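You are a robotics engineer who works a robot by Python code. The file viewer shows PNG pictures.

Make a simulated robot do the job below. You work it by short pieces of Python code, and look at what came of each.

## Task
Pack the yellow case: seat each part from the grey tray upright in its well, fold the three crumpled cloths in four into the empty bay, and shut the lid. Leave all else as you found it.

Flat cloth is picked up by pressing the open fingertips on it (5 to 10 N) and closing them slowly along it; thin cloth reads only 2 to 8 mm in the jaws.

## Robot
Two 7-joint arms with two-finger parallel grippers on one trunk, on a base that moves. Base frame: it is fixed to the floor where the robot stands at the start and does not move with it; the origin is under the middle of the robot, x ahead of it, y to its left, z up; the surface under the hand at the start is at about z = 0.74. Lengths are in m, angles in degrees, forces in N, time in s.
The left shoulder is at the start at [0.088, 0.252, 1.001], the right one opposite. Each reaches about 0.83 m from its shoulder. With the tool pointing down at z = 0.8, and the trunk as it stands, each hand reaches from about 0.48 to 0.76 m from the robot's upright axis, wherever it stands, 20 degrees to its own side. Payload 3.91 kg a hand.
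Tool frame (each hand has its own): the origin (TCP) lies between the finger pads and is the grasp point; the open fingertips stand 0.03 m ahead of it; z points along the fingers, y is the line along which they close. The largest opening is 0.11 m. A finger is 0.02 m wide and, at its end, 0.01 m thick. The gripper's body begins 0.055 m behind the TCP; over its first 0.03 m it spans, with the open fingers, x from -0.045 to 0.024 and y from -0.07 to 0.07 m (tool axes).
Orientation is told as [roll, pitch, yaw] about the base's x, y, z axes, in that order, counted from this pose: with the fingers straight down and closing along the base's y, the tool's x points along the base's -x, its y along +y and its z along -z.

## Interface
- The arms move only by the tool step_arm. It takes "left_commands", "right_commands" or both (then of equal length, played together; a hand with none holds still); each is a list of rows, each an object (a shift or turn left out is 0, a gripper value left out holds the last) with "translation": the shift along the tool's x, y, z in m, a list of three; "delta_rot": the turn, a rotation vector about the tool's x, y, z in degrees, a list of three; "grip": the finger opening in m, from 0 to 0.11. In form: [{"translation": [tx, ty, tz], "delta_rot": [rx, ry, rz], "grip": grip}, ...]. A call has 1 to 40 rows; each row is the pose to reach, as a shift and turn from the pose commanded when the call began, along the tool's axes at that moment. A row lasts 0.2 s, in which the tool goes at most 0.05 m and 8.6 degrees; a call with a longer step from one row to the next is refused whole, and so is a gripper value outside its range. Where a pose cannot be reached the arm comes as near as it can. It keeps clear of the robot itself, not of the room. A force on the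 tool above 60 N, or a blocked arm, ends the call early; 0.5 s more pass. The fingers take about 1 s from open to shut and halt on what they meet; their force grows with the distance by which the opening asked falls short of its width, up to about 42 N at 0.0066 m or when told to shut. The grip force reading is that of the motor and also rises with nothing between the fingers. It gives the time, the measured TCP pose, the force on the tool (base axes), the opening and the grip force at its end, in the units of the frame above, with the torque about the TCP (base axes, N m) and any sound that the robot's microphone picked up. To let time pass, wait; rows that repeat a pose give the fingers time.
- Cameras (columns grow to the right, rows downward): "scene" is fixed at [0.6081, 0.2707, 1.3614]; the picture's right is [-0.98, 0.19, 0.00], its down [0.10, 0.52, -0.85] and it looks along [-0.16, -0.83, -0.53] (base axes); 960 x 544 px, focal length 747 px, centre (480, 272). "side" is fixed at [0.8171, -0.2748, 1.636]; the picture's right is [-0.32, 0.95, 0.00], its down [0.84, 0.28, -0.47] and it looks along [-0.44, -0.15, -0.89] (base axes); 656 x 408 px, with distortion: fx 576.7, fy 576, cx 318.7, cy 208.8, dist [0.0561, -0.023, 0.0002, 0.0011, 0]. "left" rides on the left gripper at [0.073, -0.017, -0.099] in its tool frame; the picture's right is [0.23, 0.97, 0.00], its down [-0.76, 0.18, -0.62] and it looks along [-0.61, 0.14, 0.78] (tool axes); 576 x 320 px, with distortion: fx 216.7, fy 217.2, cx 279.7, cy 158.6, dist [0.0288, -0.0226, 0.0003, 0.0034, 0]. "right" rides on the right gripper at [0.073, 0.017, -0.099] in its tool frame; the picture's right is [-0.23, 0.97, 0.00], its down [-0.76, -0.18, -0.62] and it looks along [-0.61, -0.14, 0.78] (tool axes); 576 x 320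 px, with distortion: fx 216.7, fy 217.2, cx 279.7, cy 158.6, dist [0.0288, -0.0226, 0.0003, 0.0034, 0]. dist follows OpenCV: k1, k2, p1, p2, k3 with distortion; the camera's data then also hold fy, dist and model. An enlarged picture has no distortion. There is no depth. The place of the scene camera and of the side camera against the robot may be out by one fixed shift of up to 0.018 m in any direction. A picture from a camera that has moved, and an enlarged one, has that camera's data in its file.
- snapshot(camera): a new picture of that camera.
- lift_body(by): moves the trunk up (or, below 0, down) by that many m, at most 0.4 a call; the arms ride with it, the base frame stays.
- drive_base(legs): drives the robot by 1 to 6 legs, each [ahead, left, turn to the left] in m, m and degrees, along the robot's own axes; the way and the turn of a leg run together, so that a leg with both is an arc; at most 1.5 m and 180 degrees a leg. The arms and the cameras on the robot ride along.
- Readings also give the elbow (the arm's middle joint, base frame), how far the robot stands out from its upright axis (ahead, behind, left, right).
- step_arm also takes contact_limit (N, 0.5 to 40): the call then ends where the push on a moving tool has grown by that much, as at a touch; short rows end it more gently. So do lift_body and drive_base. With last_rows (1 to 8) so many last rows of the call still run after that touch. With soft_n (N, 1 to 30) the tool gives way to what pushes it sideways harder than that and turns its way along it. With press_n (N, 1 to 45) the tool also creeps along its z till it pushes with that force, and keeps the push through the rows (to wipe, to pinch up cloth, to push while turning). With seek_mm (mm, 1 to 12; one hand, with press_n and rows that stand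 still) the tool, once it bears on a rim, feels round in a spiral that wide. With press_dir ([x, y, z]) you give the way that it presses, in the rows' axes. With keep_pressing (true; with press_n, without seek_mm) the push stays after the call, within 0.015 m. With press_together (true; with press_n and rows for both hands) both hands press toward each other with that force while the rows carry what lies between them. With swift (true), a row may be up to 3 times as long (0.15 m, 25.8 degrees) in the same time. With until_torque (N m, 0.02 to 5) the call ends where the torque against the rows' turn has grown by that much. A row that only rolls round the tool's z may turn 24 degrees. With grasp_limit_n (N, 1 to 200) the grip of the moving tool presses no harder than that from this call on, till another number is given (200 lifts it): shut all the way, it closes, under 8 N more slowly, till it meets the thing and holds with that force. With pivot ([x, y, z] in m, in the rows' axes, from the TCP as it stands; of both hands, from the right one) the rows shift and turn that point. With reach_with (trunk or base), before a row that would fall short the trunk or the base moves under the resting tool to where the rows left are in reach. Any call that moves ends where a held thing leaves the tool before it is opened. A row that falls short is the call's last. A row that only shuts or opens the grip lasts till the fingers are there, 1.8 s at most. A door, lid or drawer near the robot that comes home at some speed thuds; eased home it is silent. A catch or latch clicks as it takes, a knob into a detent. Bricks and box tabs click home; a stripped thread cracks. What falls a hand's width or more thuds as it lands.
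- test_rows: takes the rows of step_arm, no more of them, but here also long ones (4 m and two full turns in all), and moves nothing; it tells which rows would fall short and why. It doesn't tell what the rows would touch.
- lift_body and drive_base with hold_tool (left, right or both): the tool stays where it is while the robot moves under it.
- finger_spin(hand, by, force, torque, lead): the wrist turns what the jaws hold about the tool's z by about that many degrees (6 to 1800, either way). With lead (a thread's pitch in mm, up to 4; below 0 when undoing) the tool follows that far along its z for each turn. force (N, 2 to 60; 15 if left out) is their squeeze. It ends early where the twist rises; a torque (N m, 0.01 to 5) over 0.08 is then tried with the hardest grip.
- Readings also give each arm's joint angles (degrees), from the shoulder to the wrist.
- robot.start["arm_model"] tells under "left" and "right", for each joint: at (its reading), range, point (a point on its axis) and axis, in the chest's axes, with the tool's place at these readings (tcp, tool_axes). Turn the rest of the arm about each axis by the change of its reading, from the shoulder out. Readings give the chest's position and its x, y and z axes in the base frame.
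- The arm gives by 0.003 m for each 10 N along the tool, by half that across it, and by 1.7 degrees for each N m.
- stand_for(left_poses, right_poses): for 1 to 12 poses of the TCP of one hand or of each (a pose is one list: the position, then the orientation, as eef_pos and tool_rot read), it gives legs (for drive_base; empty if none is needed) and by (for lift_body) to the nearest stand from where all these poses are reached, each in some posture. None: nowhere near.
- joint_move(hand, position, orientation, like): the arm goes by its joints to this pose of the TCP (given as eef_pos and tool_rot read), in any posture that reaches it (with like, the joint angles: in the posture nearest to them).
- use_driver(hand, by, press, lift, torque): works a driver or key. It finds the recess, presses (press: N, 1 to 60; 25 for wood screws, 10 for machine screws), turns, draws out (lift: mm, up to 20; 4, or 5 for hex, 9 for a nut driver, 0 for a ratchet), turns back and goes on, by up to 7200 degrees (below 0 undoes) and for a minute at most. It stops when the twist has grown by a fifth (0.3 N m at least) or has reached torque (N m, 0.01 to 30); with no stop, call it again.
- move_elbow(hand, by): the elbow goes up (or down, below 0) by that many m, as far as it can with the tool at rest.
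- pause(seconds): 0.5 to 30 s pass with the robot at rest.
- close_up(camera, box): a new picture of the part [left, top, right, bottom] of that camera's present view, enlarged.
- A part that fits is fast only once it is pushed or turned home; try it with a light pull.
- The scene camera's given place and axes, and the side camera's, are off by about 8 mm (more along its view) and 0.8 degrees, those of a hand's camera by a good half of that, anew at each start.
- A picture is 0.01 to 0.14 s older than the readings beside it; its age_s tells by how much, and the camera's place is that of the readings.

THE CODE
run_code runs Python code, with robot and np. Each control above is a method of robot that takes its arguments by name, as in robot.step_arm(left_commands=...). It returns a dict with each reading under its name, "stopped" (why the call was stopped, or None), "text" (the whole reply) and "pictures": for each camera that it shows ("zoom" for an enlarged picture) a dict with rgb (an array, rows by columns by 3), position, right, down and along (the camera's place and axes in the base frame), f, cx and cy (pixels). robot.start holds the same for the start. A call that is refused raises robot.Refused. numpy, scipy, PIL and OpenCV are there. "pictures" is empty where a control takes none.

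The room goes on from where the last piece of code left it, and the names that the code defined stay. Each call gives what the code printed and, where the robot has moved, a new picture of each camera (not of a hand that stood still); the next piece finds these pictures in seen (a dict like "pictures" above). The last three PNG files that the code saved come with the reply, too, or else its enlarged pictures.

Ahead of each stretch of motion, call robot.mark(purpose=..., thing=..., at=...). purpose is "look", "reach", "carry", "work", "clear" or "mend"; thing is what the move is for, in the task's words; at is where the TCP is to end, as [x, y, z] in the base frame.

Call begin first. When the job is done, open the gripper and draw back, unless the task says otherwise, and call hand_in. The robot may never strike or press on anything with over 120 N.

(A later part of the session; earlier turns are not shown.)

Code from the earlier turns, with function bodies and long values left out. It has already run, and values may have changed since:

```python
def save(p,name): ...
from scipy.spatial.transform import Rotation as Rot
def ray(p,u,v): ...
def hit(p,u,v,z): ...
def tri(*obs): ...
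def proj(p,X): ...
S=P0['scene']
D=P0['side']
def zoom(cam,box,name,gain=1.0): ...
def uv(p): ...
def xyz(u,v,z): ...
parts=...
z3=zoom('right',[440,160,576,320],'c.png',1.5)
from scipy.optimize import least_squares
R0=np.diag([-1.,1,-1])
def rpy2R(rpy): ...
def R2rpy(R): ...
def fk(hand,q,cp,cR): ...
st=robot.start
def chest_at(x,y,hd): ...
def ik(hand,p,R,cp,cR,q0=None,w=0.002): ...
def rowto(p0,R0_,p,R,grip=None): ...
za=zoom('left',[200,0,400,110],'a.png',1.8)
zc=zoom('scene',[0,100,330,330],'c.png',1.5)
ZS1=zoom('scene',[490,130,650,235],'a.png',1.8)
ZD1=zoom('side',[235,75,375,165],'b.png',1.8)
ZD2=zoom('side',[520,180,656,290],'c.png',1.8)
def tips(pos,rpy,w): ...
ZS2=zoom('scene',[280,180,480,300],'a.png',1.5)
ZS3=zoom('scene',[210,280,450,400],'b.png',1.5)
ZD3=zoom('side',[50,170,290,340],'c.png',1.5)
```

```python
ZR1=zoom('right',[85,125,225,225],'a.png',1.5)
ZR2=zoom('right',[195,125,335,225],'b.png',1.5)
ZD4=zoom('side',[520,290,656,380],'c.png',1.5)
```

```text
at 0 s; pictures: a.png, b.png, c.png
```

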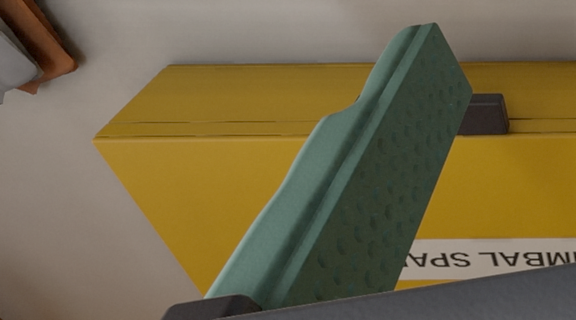

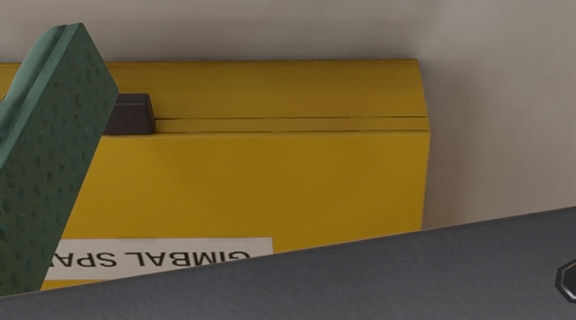

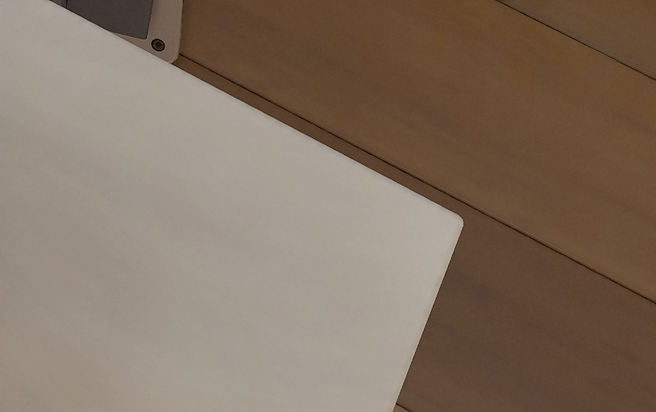

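```python
ZR3=zoom('right',[335,80,455,160],'a.png',1.5)
ZL1=zoom('left',[125,80,245,160],'b.png',1.5)
ZL2=zoom('left',[325,115,445,195],'c.png',1.5)
for h,zs in(('right',(ZR1,ZR3)),('left',(ZL1,ZL2))):
    T=tips(st[h+'_eef_pos'],st[h+'_tool_rot'],0.1098)
    for z in zs: print(h,{k:proj(z,v).round(0).tolist() for k,v in T.items() if k[2]==0})
```

```text
right {(-1, -1, 0): [466.0, 88.0], (-1, 1, 0): [426.0, 15.0], (1, -1, 0): [955.0, -9.0], (1, 1, 0): [956.0, -99.0]}
right {(-1, -1, 0): [-450.0, 290.0], (-1, 1, 0): [-500.0, 198.0], (1, -1, 0): [164.0, 169.0], (1, 1, 0): [164.0, 55.0]}
left {(-1, -1, 0): [335.0, 172.0], (-1, 1, 0): [334.0, 60.0], (1, -1, 0): [943.0, 289.0], (1, 1, 0): [991.0, 199.0]}
left {(-1, -1, 0): [-463.0, 32.0], (-1, 1, 0): [-464.0, -80.0], (1, -1, 0): [145.0, 149.0], (1, 1, 0): [194.0, 59.0]}
at 0 s; pictures: a.png, b.png, c.png
```

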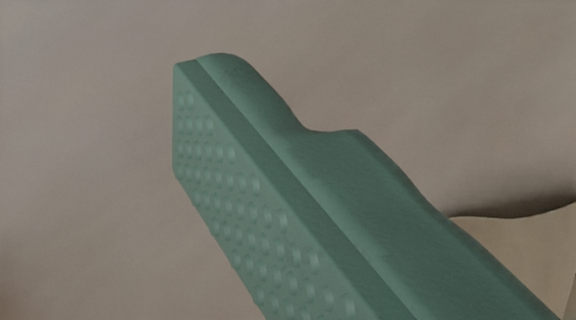

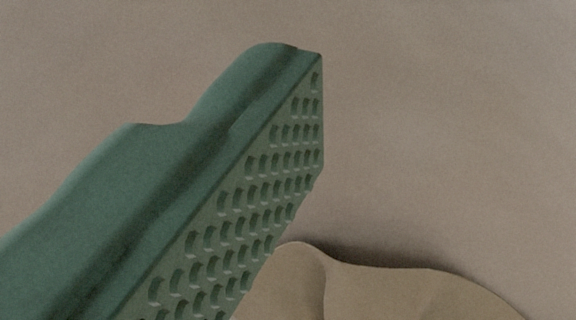

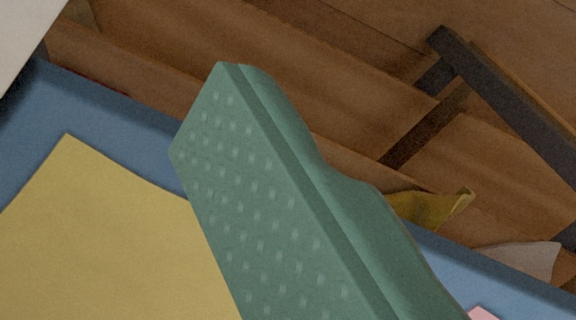

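```python
CAL={c:np.zeros(6) for c in('scene','side','left','right')}
def lite(p): return {k:v for k,v in p.items() if k!='rgb'}
def cal(p,cam,c=None):
    c=CAL[cam] if c is None else c
    M=np.array([p['right'],p['down'],p['along']],float).T
    uu,_,vv=np.linalg.svd(M);M=uu@vv
    q=dict(p);q['position']=np.array(p['position'])+M@c[:3]
    M2=M@Rot.from_rotvec(c[3:]).as_matrix()
    q['right'],q['down'],q['along']=M2.T
    return q
PAR={}  # name:(init,prior sigma)
def par(n,v,s): PAR[n]=(np.atleast_1d(np.array(v,float)),np.atleast_1d(np.array(s,float))*np.ones(np.size(v)))
for c in('scene','side'): par(c,np.zeros(6),[.009,.009,.012,.009,.009,.009])
for c in('left','right'): par(c,np.zeros(6),[.003,.003,.004,.005,.005,.005])
par('case',[0.565,-0.45,-14,0.40,0.21,0.07],[1,1,100,1,1,1]);par('z0',0.74,0.004)
par('lab',[0.04,0.2],1);par('tab',[0.025,0.07,0.0],1);par('corner',[0.44,0.07],1)
par('offR0',np.zeros(3),0.002);par('offL0',np.zeros(3),0.002)
def casept(P,a,b,c):
    x,y,yw,Lc,Wc,Hc=P['case'];t=np.radians(yw)
    return np.array([x+a*np.cos(t)+b*np.sin(t),y+a*np.sin(t)-b*np.cos(t),P['z0'][0]+c])  # a: depth from front, b: to the right from left end
def C(fa,fb,fc): return lambda P:casept(P,fa*P['case'][4],fb*P['case'][3],fc*P['case'][5])
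def LAB(sa,sb): return lambda P:casept(P,P['case'][4]/2+sa*P['lab'][0]/2,P['case'][3]/2+sb*P['lab'][1]/2,P['case'][5]+0.0003)
def TAB(sb): return lambda P:casept(P,-P['tab'][0],P['case'][3]/2+sb*P['tab'][1]/2,P['case'][5]+P['tab'][2])
OBS=[]
def ob(cam,p,u,v,fn,s=1.5,off=None): OBS.append((cam,lite(p),u,v,fn,s,off))
TR=tips(st['right_eef_pos'],st['right_tool_rot'],0.1098);TL=tips(st['left_eef_pos'],st['left_tool_rot'],0.1098)
def FT(T,k,o): return lambda P:T[k]+P[o]
for k,(a,b) in {(-1,-1,0):(301,256),(-1,1,0):(385,251),(1,-1,1):(445,505),(1,1,1):(537,498)}.items(): ob('scene',ZS1,a,b,FT(TR,k,'offR0'),4)
for k,(a,b) in {(-1,-1,0):(131,253),(-1,1,0):(154,200),(1,-1,0):(488,351)}.items(): ob('side',ZD1,a,b,FT(TR,k,'offR0'),3)
for k,(a,b) in {(-1,-1,0):(243,231),(1,-1,0):(584,327)}.items(): ob('side',ZD2,a,b,FT(TL,k,'offL0'),3)
for z,k,(a,b) in [(ZR1,(-1,-1,0),(474,93)),(ZR1,(-1,1,0),(435,20)),(ZR3,(1,-1,0),(173,173)),(ZR3,(1,1,0),(174,61))]: ob('right',z,a,b,FT(TR,k,'offR0'),2,'offR0')
for z,k,(a,b) in [(ZL1,(-1,-1,0),(324,168)),(ZL1,(-1,1,0),(322,52)),(ZL2,(1,-1,0),(168,152)),(ZL2,(1,1,0),(219,60))]: ob('left',z,a,b,FT(TL,k,'offL0'),2,'offL0')
for fn,(a,b) in [(C(1,1,1),(137,52)),(C(0,1,1),(715,69)),(LAB(1,1),(316,180)),(LAB(-1,1),(434,183)),(LAB(1,-1),(177,505)),(LAB(-1,-1),(316,510)),(TAB(1),(741,284)),(TAB(-1),(717,413))]: ob('scene',ZS2,a,b,fn)
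for fn,(a,b) in [(C(1,0,1),(58,241)),(C(0,0,1),(755,266)),(C(1,0,0),(99,438)),(C(0,0,0),(766,464))]: ob('scene',ZS3,a,b,fn,2)
for fn,(a,b) in [(C(0,1,1),(89,30)),(C(0,0,1),(568,318)),(C(0,0,0),(577,358)),(LAB(-1,1),(107,195)),(LAB(1,1),(63,245)),(LAB(-1,-1),(357,354)),(LAB(1,-1),(316,410)),(TAB(1),(291,109)),(TAB(-1),(387,166))]: ob('side',ZD3,a,b,fn,1.2)
for fn,(a,b) in [(C(0,1,1),(93,141)),(C(0,1,0),(169,65))]: ob('right',ZR1,a,b,fn,1.5,'offR0')
for fn,(a,b) in [(C(0,0,1),(431,135)),(C(0,0,0),(418,59)),(LAB(-1,-1),(272,237)),(TAB(-1),(152,104))]: ob('right',ZR2,a,b,fn,1.5,'offR0')
cf=lambda P:np.r_[P['corner'],P['z0']]
ob('side',ZD4,466,218,cf,2);ob('left',za,446,228,cf,2,'offL0')
SOL={}
def solve(verbose=True):
    names=list(PAR);x0=np.concatenate([SOL.get(n,PAR[n][0]) for n in names]);xp=np.concatenate([PAR[n][0] for n in names]);sg=np.concatenate([PAR[n][1] for n in names])
    def unpack(x):
        P={};i=0
        for n in names: k=len(PAR[n][0]);P[n]=x[i:i+k];i+=k
        return P
    def res(x):
        P=unpack(x);r=[]
        for cam,p,u,v,fn,s,off in OBS:
            X=fn(P)-(P[off] if off else 0)
            r.append((proj(cal(p,cam,P[cam]),X)-[u,v])/s)
        return np.r_[np.concatenate(r),(x-xp)/sg]
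    s=least_squares(res,x0,x_scale='jac',loss='soft_l1',f_scale=2)
    P=unpack(s.x);SOL.update(P)
    cov=np.linalg.inv(s.jac.T@s.jac);sd=unpack(np.sqrt(np.diag(cov)))
    for c in CAL: CAL[c]=P[c]
    r=s.fun[:2*len(OBS)].reshape(-1,2)
    if verbose:
        for n in names: print(n,P[n],'+-',sd[n])
        print('rms',np.sqrt((r**2).mean()),'worst',[(i,OBS[i][0],r[i].round(1).tolist()) for i in np.argsort(-np.abs(r).max(1))[:4]])
    return P
P=solve()
Dc=cal(D,'side');Sc=cal(S,'scene')
zd=cal(ZD2,'side')
print('foot',hit(zd,183,233,0.01),hit(cal(ZD4,'side'),158,45,0.01))
for z in(0.4,0.45,0.5,0.55): print(z,hit(Dc,486,222,z),hit(zd,420,275,z))
```

```text
scene [-0.0014  0.0123  0.0023  0.0055 -0.0122 -0.0179] +- [0.0028 0.0023 0.004  0.0018 0.0029 0.0024]
side [-0.0047  0.0072  0.0153  0.0071 -0.0049 -0.0043] +- [0.0038 0.0041 0.0036 0.0049 0.0043 0.0026]
left [-0.0012 -0.001   0.0078 -0.0006 -0.0004 -0.0004] +- [0.0007 0.0007 0.0004 0.0045 0.0042 0.0027]
right [-0.0021 -0.0005 -0.0006  0.0029  0.0009  0.007 ] +- [0.0006 0.0005 0.0005 0.003  0.003  0.0024]
case [  0.5783  -0.4377 -12.6372   0.3852   0.2081   0.0754] +- [0.0019 0.0019 0.1721 0.002  0.0011 0.0007]
z0 [0.7406] +- [0.0021]
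lab [0.0397 0.1978] +- [0.0004 0.0012]
tab [ 0.0241  0.0787 -0.0003] +- [0.0004 0.001  0.0005]
corner [0.4401 0.0629] +- [0.002  0.0024]
offR0 [ 0.0014  0.0013 -0.0001] +- [0.0017 0.0018 0.0016]
offL0 [-0.0018 -0.0013  0.0009] +- [0.0018 0.0018 0.0017]
rms 0.5942056342959955 worst [(np.int64(43), 'right', [-2.8, -0.5]), (np.int64(31), 'side', [-0.2, -1.6]), (np.int64(39), 'right', [1.1, -1.4]), (np.int64(42), 'right', [0.3, 1.0])]
foot [-0.0905  0.075   0.01  ] [0.0749 0.1518 0.01  ]
0.4 [ 0.1077 -0.1088  0.4   ] [0.1114 0.1305 0.4   ]
0.45 [ 0.1369 -0.1158  0.45  ] [0.1403 0.1137 0.45  ]
0.5 [ 0.166  -0.1228  0.5   ] [0.1693 0.0969 0.5   ]
0.55 [ 0.1951 -0.1298  0.55  ] [0.1983 0.0801 0.55  ]
at 0 s; pictures: none, as the robot has not moved
```

```python
YAW=-12.65
th=np.radians(YAW);U=np.array([np.cos(th),np.sin(th),0]);V=np.array([-np.sin(th),np.cos(th),0])
def Ruv(yaw=0,tilt=0,roll=0):  # yaw from the desk's inward direction; tilt>0: fingers lean ahead
    return Rot.from_euler('z',YAW+yaw,degrees=True).as_matrix()@Rot.from_euler('x',roll,degrees=True).as_matrix()@Rot.from_euler('y',-tilt,degrees=True).as_matrix()@R0
print('case',uv(casept(P,0,0,0)),uv(casept(P,P['case'][4],P['case'][3],P['case'][5])),'corner',uv(cf(P)))
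PU={}
for n,(a,b) in parts.items():
    PU[n]=uv(hit(Sc,a,b,0.778));print(n,PU[n])
print('wall',uv(hit(Sc,222,162,0.74)),uv(hit(Sc,0,420,0.74)),'cab',uv(hit(Dc,325,186,0)),uv(hit(Dc,435,30,0)))
for z in (1.04,1.07,1.1,1.15): print('shelf',uv(hit(Sc,175,131,z)),uv(hit(Sc,0,127,z)))
qR=[146,20,82,70,69,98,90]
for (u0,v0,hd) in [(0.27,-0.29,-5),(0.27,-0.27,0)]:
    b=xyz(u0,v0,0);cp,cR=chest_at(b[0],b[1],hd);print(u0,v0,hd,b)
    for n in parts:
        for t in range(0,60,5):
            q,e,a,pts=ik('right',xyz(*PU[n][:2],0.785),Ruv(0,t),cp,cR,qR)
            if e<0.002 and a<1 and q[3]>20: break
        print(n,t,q.round(0),uv(pts[3]))
    for (uu_,vv_) in [(0.82,-0.22),(0.82,-0.12),(0.72,-0.12),(0.62,-0.22),(0.62,-0.12),(0.55,-0.22),(0.58,-0.35),(0.58,-0.65)]:
      for t in(0,20):
        q,e,a,pts=ik('right',xyz(uu_,vv_,0.785),Ruv(20,t),cp,cR,qR)
        print((uu_,vv_),t,round(e,4),round(a,1),q.round(0),uv(pts[3]))
```

```text
case [ 0.6601 -0.3004  0.7406] [ 0.8683 -0.6856  0.816 ] corner [0.4157 0.1578 0.7406]
blue [ 1.0388 -0.6793  0.778 ]
green [ 0.9158 -0.6944  0.778 ]
orange [ 0.9646 -0.6217  0.778 ]
white [ 1.0416 -0.5566  0.778 ]
red [ 1.0379 -0.4824  0.778 ]
grey [ 0.9584 -0.5037  0.778 ]
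purple [ 1.0115 -0.4101  0.778 ]
wall [ 1.1131 -0.9633  0.74  ] [ 1.1178 -0.2179  0.74  ] cab [ 0.0396 -0.5763  0.    ] [-0.7621 -0.5761  0.    ]
shelf [ 0.9097 -0.3721  1.04  ] [ 1.1087 -0.3704  1.04  ]
shelf [ 0.8735 -0.2971  1.07  ] [ 1.0532 -0.2956  1.07  ]
shelf [ 0.8372 -0.2221  1.1   ] [ 0.9976 -0.2208  1.1   ]
shelf [ 0.7768 -0.0972  1.15  ] [ 0.9051 -0.0961  1.15  ]
0.27 -0.29 -5 [ 0.1999 -0.3421  0.    ]
blue 10 [125.   8.  99.  29.  87.  76. 150.] [ 0.7231 -0.5575  0.9941]
green 0 [128.  -9.  98.  72.  85.  83. 125.] [ 0.7174 -0.4607  1.0099]
orange 0 [127. -12.  98.  61.  85.  84. 139.] [ 0.7138 -0.4445  1.0049]
white 5 [125.  -3.  98.  27.  85.  81. 163.] [ 0.7229 -0.4969  0.993 ]
red 5 [125. -11.  97.  30.  85.  81. 168.] [ 0.7151 -0.4502  0.9937]
grey 0 [140. -22. 123.  66.  66.  71. 151.] [ 0.6866 -0.3863  1.0619]
purple 5 [133. -22. 118.  43.  67.  73. 170.] [ 0.6919 -0.3868  1.0269]
(0.82, -0.22) 0 0.0733 24.7 [123. -22. 133.   3.  55. 101. 171.] [ 0.689  -0.3831  0.9639]
(0.82, -0.22) 20 0.103 31.7 [123. -22. 146.   3.  43.  91. 171.] [ 0.6867 -0.3786  0.9634]
(0.82, -0.12) 0 0.0901 28.2 [122. -22. 146.   3.  54.  92. 171.] [ 0.6856 -0.3786  0.9554]
(0.82, -0.12) 20 0.1083 31.8 [122. -22. 146.   3.  55.  82. 171.] [ 0.6856 -0.3786  0.9556]
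(0.72, -0.12) 0 0.1447 37.8 [119. -22. 146.   3.  59. 101. 171.] [ 0.6829 -0.379   0.9396]
(0.72, -0.12) 20 0.164 43.7 [120. -22. 146.   3.  60.  92. 171.] [ 0.6836 -0.3789  0.9437]
(0.62, -0.22) 0 0.2292 43.8 [162. -22. 146. 143.  90.  83.  64.] [ 0.6423 -0.3844  1.1668]
(0.62, -0.22) 20 0.2219 42.1 [157. -22. 146. 143. 102.  91.  48.] [ 0.6557 -0.3826  1.1425]
(0.62, -0.12) 0 0.3135 51.0 [159. -22. 146. 143.  92.  91.  62.] [ 0.6501 -0.3834  1.1532]
(0.62, -0.12) 20 0.3078 48.5 [154. -22. 146. 143. 102.  98.  46.] [ 0.6614 -0.3818  1.1303]
(0.55, -0.22) 0 0.2337 45.8 [157. -22. 146. 143.  86.  84.  64.] [ 0.6545 -0.3828  1.1449]
(0.55, -0.22) 20 0.228 46.3 [150. -22. 146. 143.  99.  93.  46.] [ 0.6695 -0.3808  1.1104]
(0.58, -0.35) 0 0.1366 32.1 [165. -22. 146. 143.  83.  70.  70.] [ 0.6325 -0.3857  1.1819]
(0.58, -0.35) 20 0.1337 33.1 [160. -22. 146. 143.  97.  77.  55.] [ 0.6464 -0.3839  1.1598]
(0.58, -0.65) 0 0.018 4.9 [142. -22. 110. 143.  87.  71.  51.] [ 0.6836 -0.3894  1.081 ]
(0.58, -0.65) 20 0.0344 9.3 [144.  -4. 111. 143.  95.  83.  29.] [ 0.7083 -0.4886  1.0955]
0.27 -0.27 0 [ 0.2043 -0.3226  0.    ]
blue 5 [125.  18.  99.  23.  85.  82. 151.] [ 0.739  -0.558   0.9923]
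green 0 [128.  -2.  98.  75.  85.  83. 119.] [ 0.7403 -0.4434  1.0122]
orange 0 [128.  -6.  98.  66.  85.  83. 133.] [ 0.7352 -0.4179  1.0076]
white 0 [125.   4.  97.  29.  84.  86. 159.] [ 0.7441 -0.477   0.9939]
red 0 [125.  -5.  97.  35.  84.  86. 163.] [ 0.7361 -0.4217  0.9958]
grey 0 [128. -22.  98.  74.  86.  83. 141.] [ 0.7026 -0.3345  1.0082]
purple 0 [126. -19.  97.  49.  85.  85. 163.] [ 0.7102 -0.3488  1.    ]
(0.82, -0.22) 0 0.0858 22.8 [133. -22. 146.  29.  44.  95. 171.] [ 0.6945 -0.3214  1.0184]
(0.82, -0.22) 20 0.1175 31.7 [135. -22. 146.  31.  46.  85. 171.] [ 0.694  -0.3215  1.0252]
(0.82, -0.12) 0 0.0719 27.1 [124. -22. 146.   6.  46.  96. 171.] [ 0.6931 -0.3217  0.9661]
(0.82, -0.12) 20 0.097 32.7 [123. -22. 146.   3.  46.  86. 171.] [ 0.6925 -0.3219  0.9617]
(0.72, -0.12) 0 0.1285 37.4 [120. -22. 146.   3.  51. 105. 171.] [ 0.6901 -0.3224  0.9451]
(0.72, -0.12) 20 0.1537 44.0 [121. -22. 146.   3.  52.  96. 171.] [ 0.6909 -0.3222  0.9499]
(0.62, -0.22) 0 0.1896 39.2 [164. -22. 146. 143.  89.  78.  71.] [ 0.6434 -0.3329  1.1759]
(0.62, -0.22) 20 0.1836 38.8 [159. -22. 146. 143. 102.  85.  55.] [ 0.6564 -0.33    1.1539]
(0.62, -0.12) 0 0.2697 47.4 [161. -22. 146. 143.  92.  87.  68.] [ 0.6518 -0.331   1.1623]
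(0.62, -0.12) 20 0.2643 46.0 [156. -22. 146. 143. 103.  94.  52.] [ 0.6631 -0.3285  1.1408]
(0.55, -0.22) 0 0.1994 41.8 [159. -22. 146. 143.  85.  80.  71.] [ 0.6555 -0.3302  1.1556]
(0.55, -0.22) 20 0.1964 43.7 [153. -22. 146. 143.  98.  88.  53.] [ 0.6699 -0.3269  1.1257]
(0.58, -0.35) 0 0.1092 27.1 [167. -22. 146. 143.  79.  64.  78.] [ 0.6343 -0.3349  1.1891]
(0.58, -0.35) 20 0.114 30.0 [163. -22. 146. 143.  94.  69.  63.] [ 0.645  -0.3325  1.1734]
(0.58, -0.65) 0 0.0165 4.5 [135. -10. 103. 143.  89.  77.  41.] [ 0.7263 -0.3986  1.0495]
(0.58, -0.65) 20 0.0274 7.4 [143.   9. 106. 143.  94.  86.  20.] [ 0.7328 -0.5096  1.0887]
at 0 s; pictures: none, as the robot has not moved
```

```python
qR=[146,20,-82,70,-69,98,-90]
for (u0,v0,hd) in [(0.27,-0.29,-5),(0.26,-0.27,0)]:
    b=xyz(u0,v0,0);cp,cR=chest_at(b[0],b[1],hd);print(u0,v0,hd,b)
    for n in parts:
        for t in range(0,60,5):
            q,e,a,pts=ik('right',xyz(*PU[n][:2],0.785),Ruv(0,t),cp,cR,qR)
            if e<0.002 and a<1 and q[3]>20: break
        print(n,t,q.round(0),uv(pts[3]))
    for (uu_,vv_) in [(0.82,-0.22),(0.82,-0.12),(0.72,-0.12),(0.62,-0.22),(0.62,-0.12),(0.55,-0.22),(0.58,-0.35),(0.58,-0.65)]:
      for t in(0,15):
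        q,e,a,pts=ik('right',xyz(uu_,vv_,0.785),Ruv(20,t),cp,cR,qR)
        print((uu_,vv_),t,round(e,4),round(a,1),q.round(0),uv(pts[3]))
```

```text
0.27 -0.29 -5 [ 0.1999 -0.3421  0.    ]
blue 15 [ 124.   42.  -94.   43.  -90.   71. -171.] [ 0.6809 -0.6928  0.9903]
green 0 [ 127.   60.  -98.   72.  -87.   85. -160.] [ 0.6186 -0.7722  1.0031]
orange 0 [ 127.   46.  -97.   61.  -86.   85. -158.] [ 0.6703 -0.7105  1.0012]
white 5 [ 125.   23.  -96.   27.  -85.   81. -168.] [ 0.7187 -0.5891  0.9923]
red 5 [ 125.   18.  -97.   30.  -86.   81. -160.] [ 0.723  -0.5584  0.9935]
grey 0 [ 127.   37.  -97.   66.  -87.   85. -143.] [ 0.6959 -0.6634  1.0027]
purple 0 [ 125.   12.  -97.   31.  -84.   86. -153.] [ 0.7243 -0.5213  0.9937]
(0.82, -0.22) 0 0.0 0.0 [ 128.   10.  -97.   80.  -87.   84. -123.] [ 0.7239 -0.5114  1.0078]
(0.82, -0.22) 15 0.0 0.0 [ 130.   14. -100.   93. -101.   75. -111.] [ 0.7239 -0.5372  1.0184]
(0.82, -0.12) 0 0.0 0.0 [ 127.   -9.  -97.   56.  -85.   84. -127.] [ 0.7    -0.4029  1.003 ]
(0.82, -0.12) 15 0.0 0.0 [ 130.   -4. -101.   73.  -97.   74. -113.] [ 0.7107 -0.4349  1.0172]
(0.72, -0.12) 0 0.0 0.0 [ 128.   -5.  -97.   81.  -86.   83. -107.] [ 0.7083 -0.4262  1.0112]
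(0.72, -0.12) 15 0.0 0.0 [ 131.   -3. -101.   93. -101.   77.  -94.] [ 0.711  -0.4378  1.0254]
(0.62, -0.22) 0 0.0 0.0 [128.   9. -97. 117. -91.  83. -85.] [ 0.7236 -0.5082  1.0127]
(0.62, -0.22) 15 0.0 0.0 [ 129.    8.  -99.  126. -106.   85.  -73.] [ 0.723  -0.5024  1.018 ]
(0.62, -0.12) 0 0.0 0.0 [129.  -7. -97.  97. -88.  82. -88.] [ 0.7039 -0.414   1.0166]
(0.62, -0.12) 15 0.0 0.0 [ 132.   -8. -100.  106. -102.   81.  -77.] [ 0.7019 -0.4109  1.0295]
(0.55, -0.22) 0 0.0 0.0 [128.   4. -97. 125. -92.  83. -71.] [ 0.7199 -0.4748  1.0124]
(0.55, -0.22) 15 0.0 0.0 [ 129.    0.  -99.  132. -106.   89.  -59.] [ 0.716  -0.4555  1.017 ]
(0.58, -0.35) 0 0.0 0.0 [127.  30. -97. 143. -95.  85. -80.] [ 0.7088 -0.629   1.0024]
(0.58, -0.35) 15 0.0232 6.1 [ 125.   25.  -97.  143. -105.   91.  -74.] [ 0.7166 -0.5997  0.9949]
(0.58, -0.65) 0 0.0179 4.9 [ 123.  106.  -94.  143.  -91.   86. -156.] [ 0.3701 -0.8617  1.002 ]
(0.58, -0.65) 15 0.0312 8.5 [ 121.  118.  -95.  143.  -91.   69. -169.] [ 0.3051 -0.8512  1.0096]
0.26 -0.27 0 [ 0.1946 -0.3204  0.    ]
blue 20 [ 124.   55.  -96.   51.  -90.   64. -170.] [ 0.6672 -0.698   0.9928]
green 0 [ 128.   68.  -98.   72.  -87.   85. -163.] [ 0.6143 -0.7537  1.0026]
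orange 0 [ 127.   55.  -97.   62.  -86.   85. -160.] [ 0.667  -0.6985  1.0015]
white 5 [ 125.   35.  -96.   35.  -86.   81. -167.] [ 0.7197 -0.5958  0.9946]
red 0 [ 125.   23.  -96.   25.  -84.   86. -166.] [ 0.7332 -0.5277  0.9918]
grey 0 [ 127.   47.  -97.   70.  -87.   84. -144.] [ 0.693  -0.6585  1.0033]
purple 0 [ 126.   25.  -97.   43.  -85.   85. -150.] [ 0.732  -0.539   0.9972]
(0.82, -0.22) 0 0.0 0.0 [ 128.   21.  -97.   88.  -88.   84. -121.] [ 0.7342 -0.5145  1.0082]
(0.82, -0.22) 15 0.0 0.0 [ 130.   25. -100.  100. -102.   75. -109.] [ 0.7317 -0.5387  1.0167]
(0.82, -0.12) 0 0.0 0.0 [ 127.    3.  -97.   68.  -86.   84. -123.] [ 0.7236 -0.4115  1.0056]
(0.82, -0.12) 15 0.0 0.0 [ 130.    8. -101.   83.  -99.   75. -110.] [ 0.7291 -0.438   1.0184]
(0.72, -0.12) 0 0.0 0.0 [ 128.    6.  -97.   90.  -88.   83. -103.] [ 0.7271 -0.4263  1.0114]
(0.72, -0.12) 15 0.0 0.0 [ 130.    7. -100.  101. -102.   79.  -91.] [ 0.7283 -0.4356  1.0231]
(0.62, -0.22) 0 0.0 0.0 [128.  19. -97. 124. -92.  84. -82.] [ 0.7345 -0.5044  1.0097]
(0.62, -0.22) 15 0.0 0.0 [ 128.   18.  -99.  132. -108.   87.  -71.] [ 0.7346 -0.4966  1.0121]
(0.62, -0.12) 0 0.0 0.0 [129.   2. -97. 105. -89.  82. -85.] [ 0.7225 -0.4083  1.0147]
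(0.62, -0.12) 15 0.0 0.0 [ 131.    1. -100.  114. -104.   83.  -73.] [ 0.7203 -0.4025  1.0247]
(0.55, -0.22) 0 0.0 0.0 [127.  12. -97. 132. -93.  84. -68.] [ 0.7333 -0.4661  1.0076]
(0.55, -0.22) 15 0.0 0.0 [ 128.    8.  -99.  139. -107.   91.  -56.] [ 0.7302 -0.4426  1.0092]
(0.58, -0.35) 0 0.0146 4.0 [125.  39. -96. 143. -92.  87. -84.] [ 0.7111 -0.62    0.9957]
(0.58, -0.35) 15 0.0389 10.4 [ 124.   34.  -96.  143. -101.   93.  -78.] [ 0.7208 -0.5914  0.987 ]
(0.58, -0.65) 0 0.0124 3.4 [ 125.  119.  -96.  143.  -92.   86. -163.] [ 0.3351 -0.8244  1.0006]
(0.58, -0.65) 15 0.0255 5.9 [ 100.  127.  -85.  143.  -90.   56. -171.] [ 0.3064 -0.8073  1.0808]
at 0 s; pictures: none, as the robot has not moved
```

```python
ZP1=zoom('scene',[115,240,275,335],'a.png',1.6)
ZP2=zoom('scene',[145,190,305,280],'b.png',1.6)
ZP3=zoom('side',[0,300,170,408],'c.png',1.8)
```

```text
at 0 s; pictures: a.png, b.png, c.png
```

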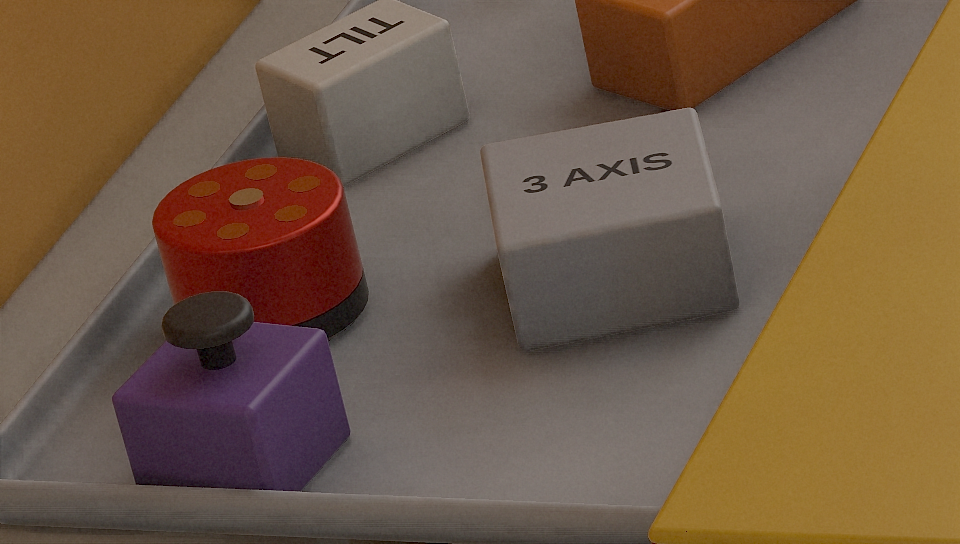

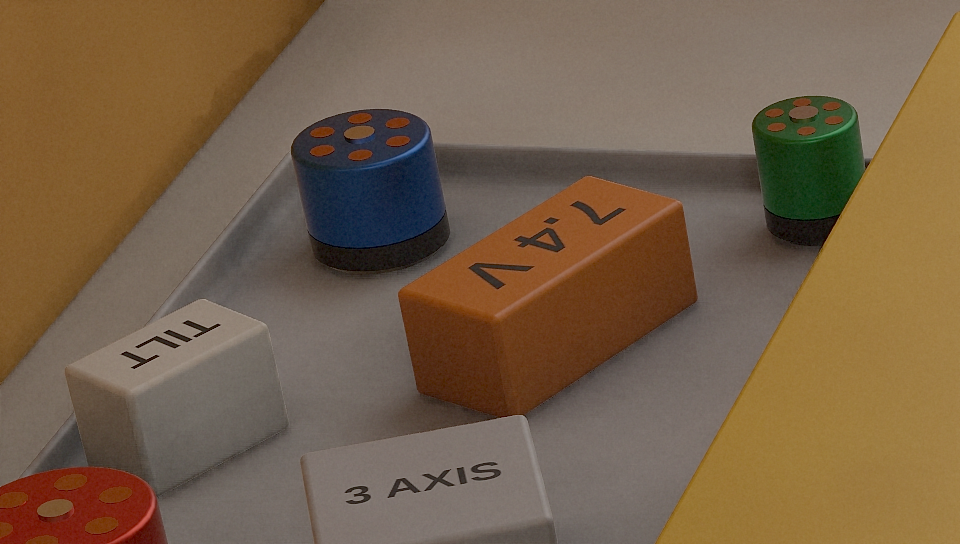

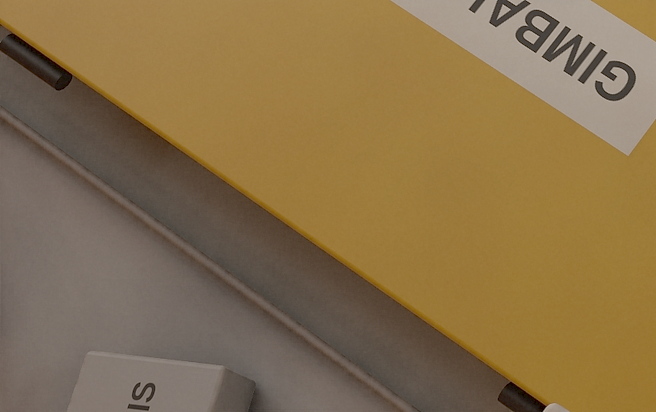

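```python
X,e=tri((cal(ZP3,'side'),549,402),(cal(zc,'scene'),410,73));print('shelf corner',uv(X),e)
ZT=0.7436
def boxpt(b,sa,sb,top,z0):
    u_,v_,yw,a,w,h=b;t=np.radians(yw)
    return xyz(u_+sa*a/2*np.cos(t)-sb*w/2*np.sin(t),v_+sa*a/2*np.sin(t)+sb*w/2*np.cos(t),z0+top*h)
def fitbox(obs,b0,z0,fix=None):
    f=lambda b:np.r_[np.concatenate([proj(p,boxpt(b,*k,z0))-[u,v] for p,k,u,v in obs]),([] if fix is None else (b[3:]-fix)*1e4)]
    s=least_squares(f,b0,x_scale=[.01,.01,5,.01,.01,.01]);return s.x,np.abs(s.fun).max()
a1=cal(ZP1,'scene');a2=cal(ZP2,'scene')
B={}
B['grey']=fitbox([(a1,(1,-1,1),480,146),(a1,(-1,-1,1),696,107),(a1,(-1,1,1),723,207),(a1,(1,1,1),497,251),(a1,(1,1,0),520,352),(a1,(-1,1,0),739,309)],[.958,-.5,20,.05,.05,.03],ZT)
B['purple']=fitbox([(a1,(1,1,1),112,398),(a1,(-1,1,1),250,408),(a1,(-1,-1,1),327,329),(a1,(-1,-1,0),351,435)],[1.01,-.41,0,.035,.035,.03],ZT)
B['white']=fitbox([(a2,(1,1,1),65,367),(a2,(-1,1,1),132,393),(a2,(-1,-1,1),268,323),(a2,(1,-1,1),204,298),(a2,(-1,-1,0),288,425),(a2,(-1,1,0),157,498)],[1.04,-.556,-25,.023,.045,.03],ZT)
B['orange']=fitbox([(a2,(1,1,1),398,292),(a2,(-1,1,1),496,318),(a2,(-1,-1,1),683,201),(a2,(1,-1,1),589,176),(a2,(-1,-1,0),698,300),(a2,(1,1,0),417,393)],[.96,-.62,-25,.03,.08,.03],ZT)
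for n in B: print(n,B[n])
def fitcyl(p,top,lr,bot,z0):
    # top: centre pixel of top face; lr: left and right extremes of the top face; bot: lowest pixel of the base rim
    def f(c):
        u_,v_,r,h=c;t=np.linspace(0,2*np.pi,360)
        T=proj(p,np.array([xyz(u_+r*np.cos(a),v_+r*np.sin(a),z0+h) for a in t]));Bt=T*0+proj(p,np.array([xyz(u_+r*np.cos(a),v_+r*np.sin(a),z0) for a in t]))
        return [T[:,0].min()-lr[0],T[:,0].max()-lr[1],T[:,1].min()-top,Bt[:,1].max()-bot]
    return least_squares(f,[1.0,-.6,.02,.03],x_scale=.01).x
print('blue',fitcyl(a2,108,(290,432),271,ZT));print('green',fitcyl(a2,95,(752,859),246,ZT));print('red',fitcyl(a1,156,(153,344),346,ZT))
print('knob',uv(hit(a1,208,315,0.785)),uv(hit(a1,208,315,0.79)))
print('tray',uv(hit(Sc,106,324,0.752)),uv(hit(a2,305,146,0.752)),uv(hit(cal(ZP3,'side'),200,258,0.752)),'hinge',uv(hit(cal(ZP3,'side'),63,82,0.80)))
```

```text
shelf corner [ 0.8644 -0.2747  1.079 ] [0.0001, 0.0001]
grey (array([ 0.9574, -0.5024, 24.9828,  0.0537,  0.0531,  0.0303]), np.float64(1.7367018702605037))
purple (array([ 1.0172, -0.414 , -5.851 ,  0.0346,  0.0346,  0.0311]), np.float64(2.226996448259456))
white (array([  1.0461,  -0.5655, -28.8696,   0.0245,   0.0422,   0.0306]), np.float64(2.1635885833309203))
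orange (array([  0.9682,  -0.6232, -23.404 ,   0.0327,   0.0726,   0.0306]), np.float64(1.767000813775212))
blue [ 1.0371 -0.6788  0.0187  0.0313]
green [ 0.9179 -0.6965  0.0145  0.0324]
red [ 1.0422 -0.488   0.0225  0.0283]
knob [ 1.0197 -0.4186  0.785 ] [ 1.0154 -0.4113  0.79  ]
tray [ 1.0738 -0.3942  0.752 ] [ 1.0715 -0.7165  0.752 ] [ 0.8967 -0.535   0.752 ] hinge [ 0.8727 -0.6024  0.8   ]
at 0 s; pictures: none, as the robot has not moved
```

```python
from scipy.spatial.transform import Slerp
ST={k:v for k,v in robot.start.items() if k not in('pictures','arm_model')}
PIC={}
def upd(r):
    for k,v in r.items():
        if k!='pictures': ST[k]=v
    for c,p in (r.get('pictures') or {}).items(): PIC[c]=p
    return r
def pose(h): return np.array(ST[h+'_eef_pos'],float),rpy2R(ST[h+'_tool_rot'])
def base_pose(h):
    p,R=pose(h);F=np.array(ST[h+'_force'],float)
    if np.linalg.norm(F)>3.5:
        Ft=R.T@F;p=p-R@(Ft*np.array([.00015,.00015,.0003]))
    return p,R
def dense(h,wps,rad,start=None):
    p0,Rs=start or base_pose(h)
    Ps=[p0];Rs=[Rs];G=[None]
    for w in wps:
        Ps.append(np.array(w[0],float) if w[0] is not None else Ps[-1]);Rs.append(w[1] if len(w)>1 and w[1] is not None else Rs[-1]);G.append(w[2] if len(w)>2 else None)
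    n=len(Ps)-1;ts=np.linspace(0,n,n*60+1);Ps=np.array(Ps)
    pos=np.stack([np.interp(ts,np.arange(n+1),Ps[:,k]) for k in range(3)],1)
    for i in range(1,n):
        la=np.linalg.norm(Ps[i]-Ps[i-1]);lb=np.linalg.norm(Ps[i+1]-Ps[i]);r_=rad[i-1] if np.ndim(rad) else rad
        if min(la,lb)<1e-6 or r_<=0: continue
        fa=min(.5,r_/la);fb=min(.5,r_/lb);A=Ps[i]+(Ps[i-1]-Ps[i])*fa;Bq=Ps[i]+(Ps[i+1]-Ps[i])*fb
        m=(ts>=i-fa)&(ts<=i+fb);s=np.where(ts[m]<i,.5*(ts[m]-i+fa)/fa,.5+.5*(ts[m]-i)/fb)[:,None]
        pos[m]=(1-s)**2*A+2*s*(1-s)*Ps[i]+s**2*Bq
    rot=Slerp(np.arange(n+1),Rot.from_matrix(np.array(Rs)))(ts)
    g=[G[min(n,int(np.ceil(t-1e-9)))] for t in ts]
    return ts,pos,rot,g
def plan(paths,v=0.04,w=7.5,rad=0.04,hold=0,ease=True,start=None):
    Dn={h:dense(h,wps,rad,(start or {}).get(h)) for h,wps in paths.items()}
    cost={}
    for h,(ts,pos,rot,g) in Dn.items():
        dp=np.linalg.norm(np.diff(pos,axis=0),axis=1);da=np.degrees((rot[:-1].inv()*rot[1:]).magnitude())
        vv=np.array(v)[np.minimum(ts[:-1].astype(int),len(v)-1)] if np.ndim(v) else v
        cost[h]=np.maximum(np.maximum(dp/vv,da/w),1e-6)
    if len({len(c) for c in cost.values()})==1:
        c=np.max(list(cost.values()),0);cost={h:c for h in cost}
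    tot=max(c.sum() for c in cost.values())
    if ease and tot>2.0:
        N=int(np.ceil(tot+1.2));wt=np.ones(N);wt[0]=.5;wt[-1]=.35
    else: N=max(1,int(np.ceil(tot-1e-6)));wt=np.ones(N)
    fr=np.cumsum(wt)/wt.sum();out={}
    for h,(ts,pos,rot,g) in Dn.items():
        cs=np.r_[0,np.cumsum(cost[h])];cs/=cs[-1];tt=np.clip(np.interp(fr,cs,ts),0,ts[-1]);rr=Slerp(ts,rot)(tt).as_matrix()
        L_=[(np.array([np.interp(t,ts,pos[:,k]) for k in range(3)]),rr[i],g[min(len(g)-1,int(np.ceil(t*60-1e-6)))]) for i,t in enumerate(tt)]
        out[h]=L_+[L_[-1]]*hold
    return out
def torows(h,L_,start=None):
    p0,Rs=start or base_pose(h);return [rowto(p0,Rs,p,R,g) for p,R,g in L_]
def say(r,hands):
    s='t=%.1f '%ST['t']
    if r.get('stopped'): s+='STOPPED: %s | '%r['stopped']
    for h in hands:
        p,R=pose(h);e=R2rpy(R);e[2]-=YAW
        s+='%s uvz=%s rpy=%s F=%s w=%.4f gf=%.1f el=%s | '%(h,uv(p),e.round(1),uv(np.array(ST[h+'_force'])).round(1),ST[h+'_gripper_width'],ST[h+'_grip_force'],uv(np.array(ST[h+'_elbow'])).round(2))
    print(s)
    known=('t:','left_','right_','trunk travel','robot x','stands out','chest ','at ')
    ex=[l for l in r['text'].split('\n') if l.strip() and not l.startswith(known)]
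    if ex: print('   >',' / '.join(ex))
def go(left=None,right=None,v=0.04,w=7.5,rad=0.04,hold=0,ease=True,test=False,quiet=False,**kw):
    paths={h:x for h,x in(('left',left),('right',right)) if x}
    pl=plan(paths,v,w,rad,hold,ease);N=len(next(iter(pl.values())))
    if test:
        k=max(1,int(np.ceil(N/40)))
        r=robot.test_rows(**{h+'_commands':torows(h,L_[::-1][::k][::-1]) for h,L_ in pl.items()});print(N,'rows:',r['text']);return r
    nch=int(np.ceil(N/40));sz=int(np.ceil(N/nch))
    for i in range(0,N,sz):
        r=upd(robot.step_arm(**{h+'_commands':torows(h,L_[i:i+sz]) for h,L_ in pl.items()},**kw))
        if r.get('stopped'): break
    if not quiet or r.get('stopped'): say(r,list(paths))
    return r
def chest(): return np.array(ST['chest position']),np.array(ST['chest axes']).T
def mark(purpose,thing,at): robot.mark(purpose=purpose,thing=thing,at=[float(x) for x in at])
# poses for after the drive, brought back to the present stand
STAND=xyz(0.27,-0.29,0);HD=-5.
def back(p,R):
    Rz=Rot.from_euler('z',HD+0.2,degrees=True).as_matrix();return Rz.T@(p-STAND)+np.array([0.0014,0,0]),Rz.T@R
pR,RR=back(xyz(0.84,-0.53,0.95),Ruv(5,15));pL,RL=back(xyz(0.62,0.02,0.98),Ruv(0,25))
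print(pR,R2rpy(RR),pL,R2rpy(RL))
q,e,a,pts=ik('right',pR,RR,*chest(),[135,55,-97,85,93,-85,30]);print(q,e,a,pts[3]);qLike=q
q0=np.array(ST['right_joint angles'])
for s in np.linspace(0,1,9):
    p_,R_,pts=fk('right',q0+(q-q0)*s,*chest());print(uv(p_),R_[:,2].round(2),uv(pts[3]))
go(left=[(pL,RL)],test=True);
```

```text
[ 0.5333 -0.3156  0.95  ] [ -0.   -15.    -2.85] [0.3905 0.2593 0.98  ] [  0.   -25.    -7.85]
[145.7689  59.7647 -92.0477 108.6     92.7044 -91.9807  51.5667] 3.765062169615418e-06 0.0011789480867515044 [ 0.2696 -0.5245  1.0664]
[ 0.4815 -0.3526  1.0094] [ 0.   -0.01 -1.  ] [ 0.2304 -0.5196  1.1346]
[ 0.4828 -0.3792  0.9863] [ 0.05  0.08 -1.  ] [ 0.2151 -0.5384  1.096 ]
[ 0.4907 -0.3846  0.9584] [ 0.09  0.16 -0.98] [ 0.216  -0.5477  1.0558]
[ 0.5055 -0.3697  0.933 ] [ 0.11  0.22 -0.97] [ 0.2322 -0.5475  1.0209]
[ 0.5247 -0.3388  0.916 ] [ 0.13  0.26 -0.96] [ 0.2602 -0.5388  0.9973]
[ 0.5447 -0.2981  0.9101] [ 0.14  0.26 -0.96] [ 0.2951 -0.5229  0.9893]
[ 0.5623 -0.2553  0.9149] [ 0.15  0.21 -0.96] [ 0.3304 -0.5018  0.9988]
[ 0.5769 -0.2176  0.9286] [ 0.19  0.12 -0.97] [ 0.3599 -0.4777  1.0254]
[ 0.5895 -0.1912  0.95  ] [ 0.26 -0.01 -0.97] [ 0.3779 -0.4528  1.0664]
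10 rows: every row is in reach
at 0 s; pictures: scene, side
```

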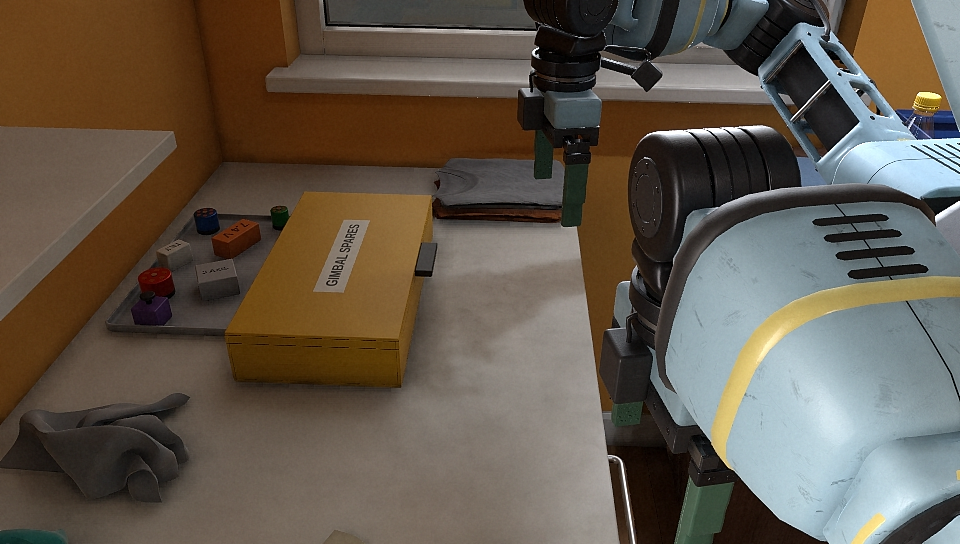

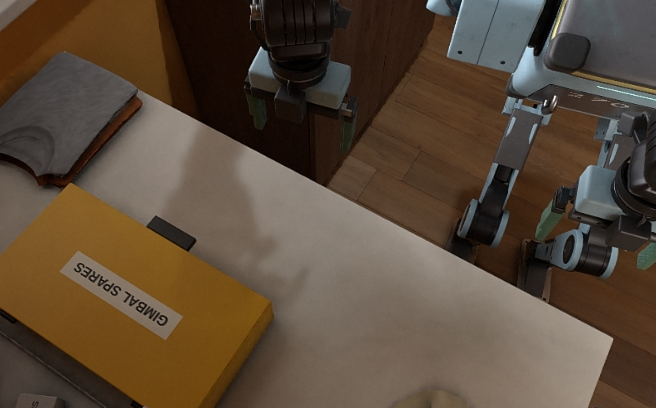

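```python
mark('clear','left hand, out of the way of the parts',pL)
go(left=[(pL,RL)])
mark('reach','parts in the grey tray',pR)
r=upd(robot.joint_move(hand='right',position=pR.tolist(),orientation=R2rpy(RR).tolist(),like=qLike.tolist()));say(r,['right'])
print(ST['right_joint angles'],ST['left_joint angles'],ST['stands out'],ST['chest position'])
```

```text
t=2.4 left uvz=[0.3238 0.3382 0.9804] rpy=[ -0.1 -24.8   4.6] F=[-0.2  0.2  0.5] w=0.1098 gf=0.0 el=[0.1  0.59 1.06] | 
   > left joints allow a turn about the tool's z of: [50.0, -280.0]
t=7.0 right uvz=[ 0.5895 -0.191   0.9499] rpy=[ -0.  -15.3   9.8] F=[ 0.1 -0.1 -0.3] w=0.1098 gf=0.1 el=[ 0.38 -0.45  1.06] | 
[142.1, 59.8, -87.3, 108.8, 91.2, -93.9, 51.8] [146.0, 68.7, -74.7, 141.3, -81.4, 95.0, -114.1] [0.56, 0.32, 0.62, 0.6] [0.0712, -0.0001, 1.0123]
at 7 s; pictures: scene, right, left, side
```

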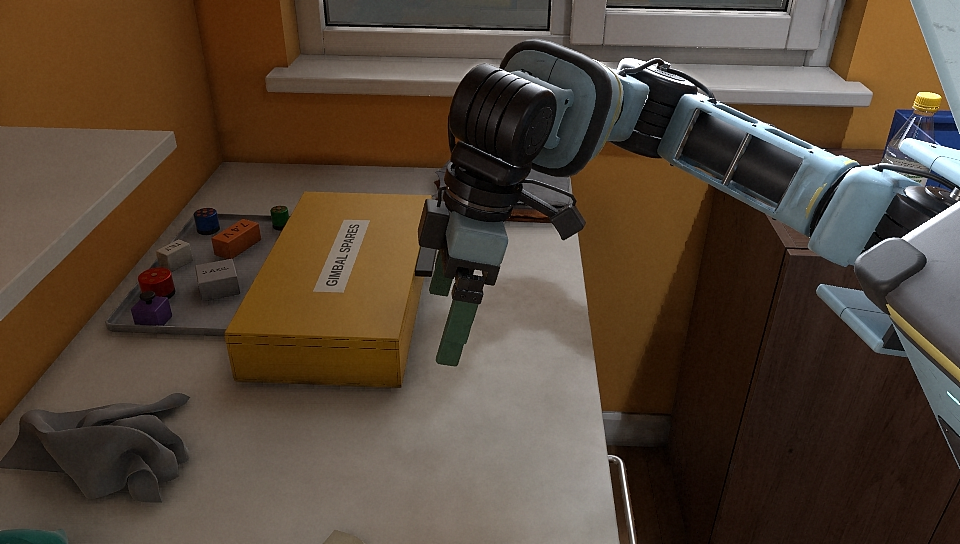

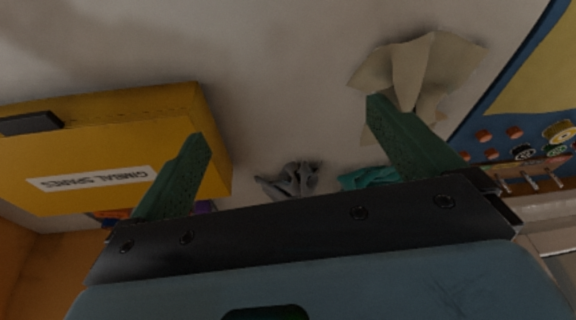

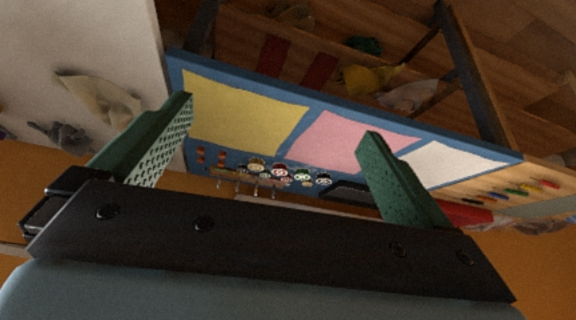

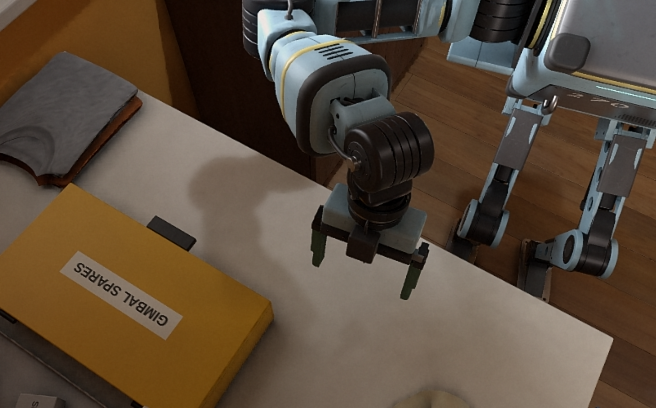

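```python
S1=seen['scene'];D1=seen['side'];Sc=cal(S1,'scene');Dc=cal(D1,'side')
ZA=zoom('scene',[740,200,960,480],'a.png',1.5);ZB=zoom('side',[420,0,656,150],'b.png',1.5)
print(tri((Sc,817,290),(Dc,446,61)),tri((Sc,878,352),(Dc,512,69)),tri((Sc,878,352),(Dc,446,61)))
print('pad',tri((Sc,885,265),(Dc,567,50)))
o,d=ray(Sc,787,249);o=uv(o);d=uv(d);print('cab corner',o+d*(-0.576-o[1])/d[1])
ZC=zoom('right',[220,20,500,220],'c.png',1.5)
```

```text
(array([ 0.1561, -0.297 ,  0.9305]), [0.0016, 0.0016]) (array([ 0.1481, -0.1982,  0.9297]), [0.0044, 0.0044]) (array([ 0.0579, -0.2992,  0.8334]), [0.0054, 0.0054])
pad (array([ 0.2156, -0.153 ,  1.0556]), [0.0021, 0.0021])
cab corner [ 0.1216 -0.576   0.7982]
at 7 s; pictures: a.png, b.png, c.png
```

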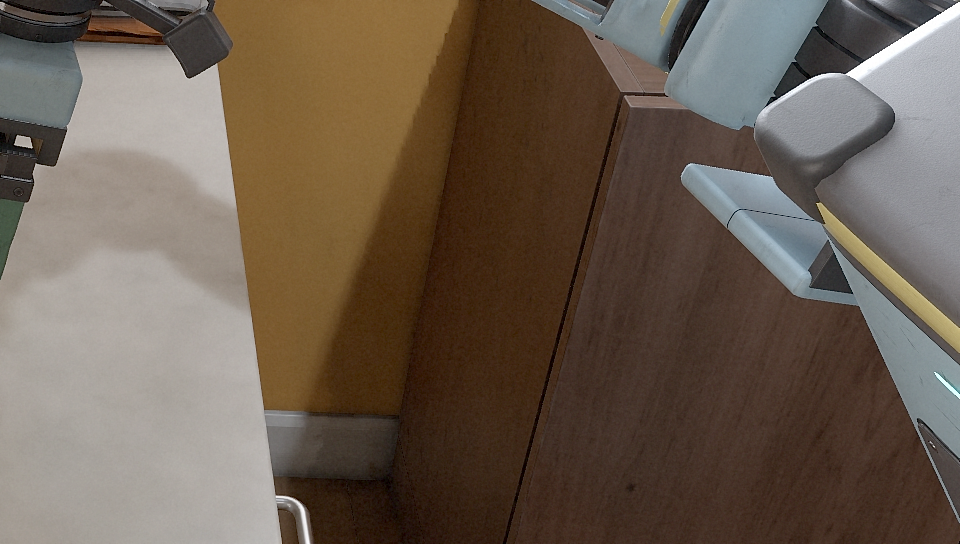

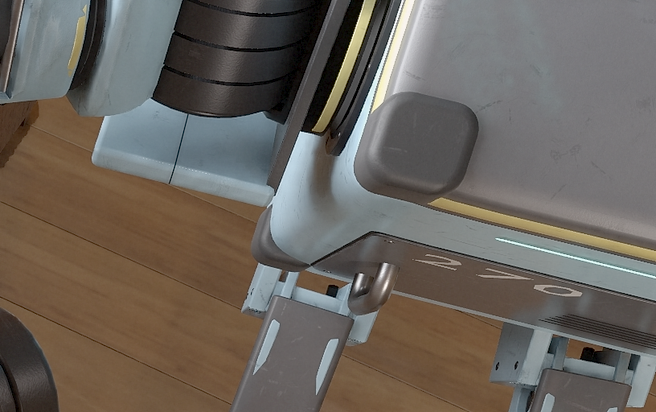

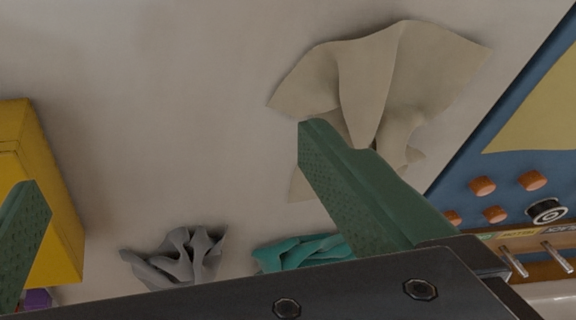

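```python
def drive_to(u0,v0,hd,**kw):
    x,y,h0=ST['robot x, y, heading'];d=xyz(u0,v0,0)[:2]-[x,y];t=hd-h0;a=np.radians(h0+t/2)
    l=np.array([[np.cos(a),np.sin(a)],[-np.sin(a),np.cos(a)]])@d
    if abs(t)>1: l*=np.radians(t/2)/np.sin(np.radians(t/2))
    r=upd(robot.drive_base(legs=[[float(l[0]),float(l[1]),float(t)]],**kw));say(r,['left','right'])
    x,y,h=ST['robot x, y, heading'];print('base',uv(np.array([x,y,0])),h,'chest',uv(chest()[0]));return r
mark('reach','parts in the grey tray',xyz(0.84,-0.53,0.95))
r=drive_to(0.27,-0.29,-5)
```

```text
t=10.5 left uvz=[0.6156 0.0303 0.9803] rpy=[  0.  -25.2   0.2] F=[0.2 0.8 0.6] w=0.1098 gf=0.0 el=[0.41 0.3  1.06] | right uvz=[ 0.839  -0.5186  0.9502] rpy=[  0.  -15.2   5.2] F=[ 0.1  0.1 -0.1] w=0.1098 gf=0.0 el=[ 0.61 -0.76  1.06] | 
base [ 0.2643 -0.2829  0.    ] -4.6 chest [ 0.3368 -0.2714  1.0123]
at 11 s; pictures: scene, right, left, side
```

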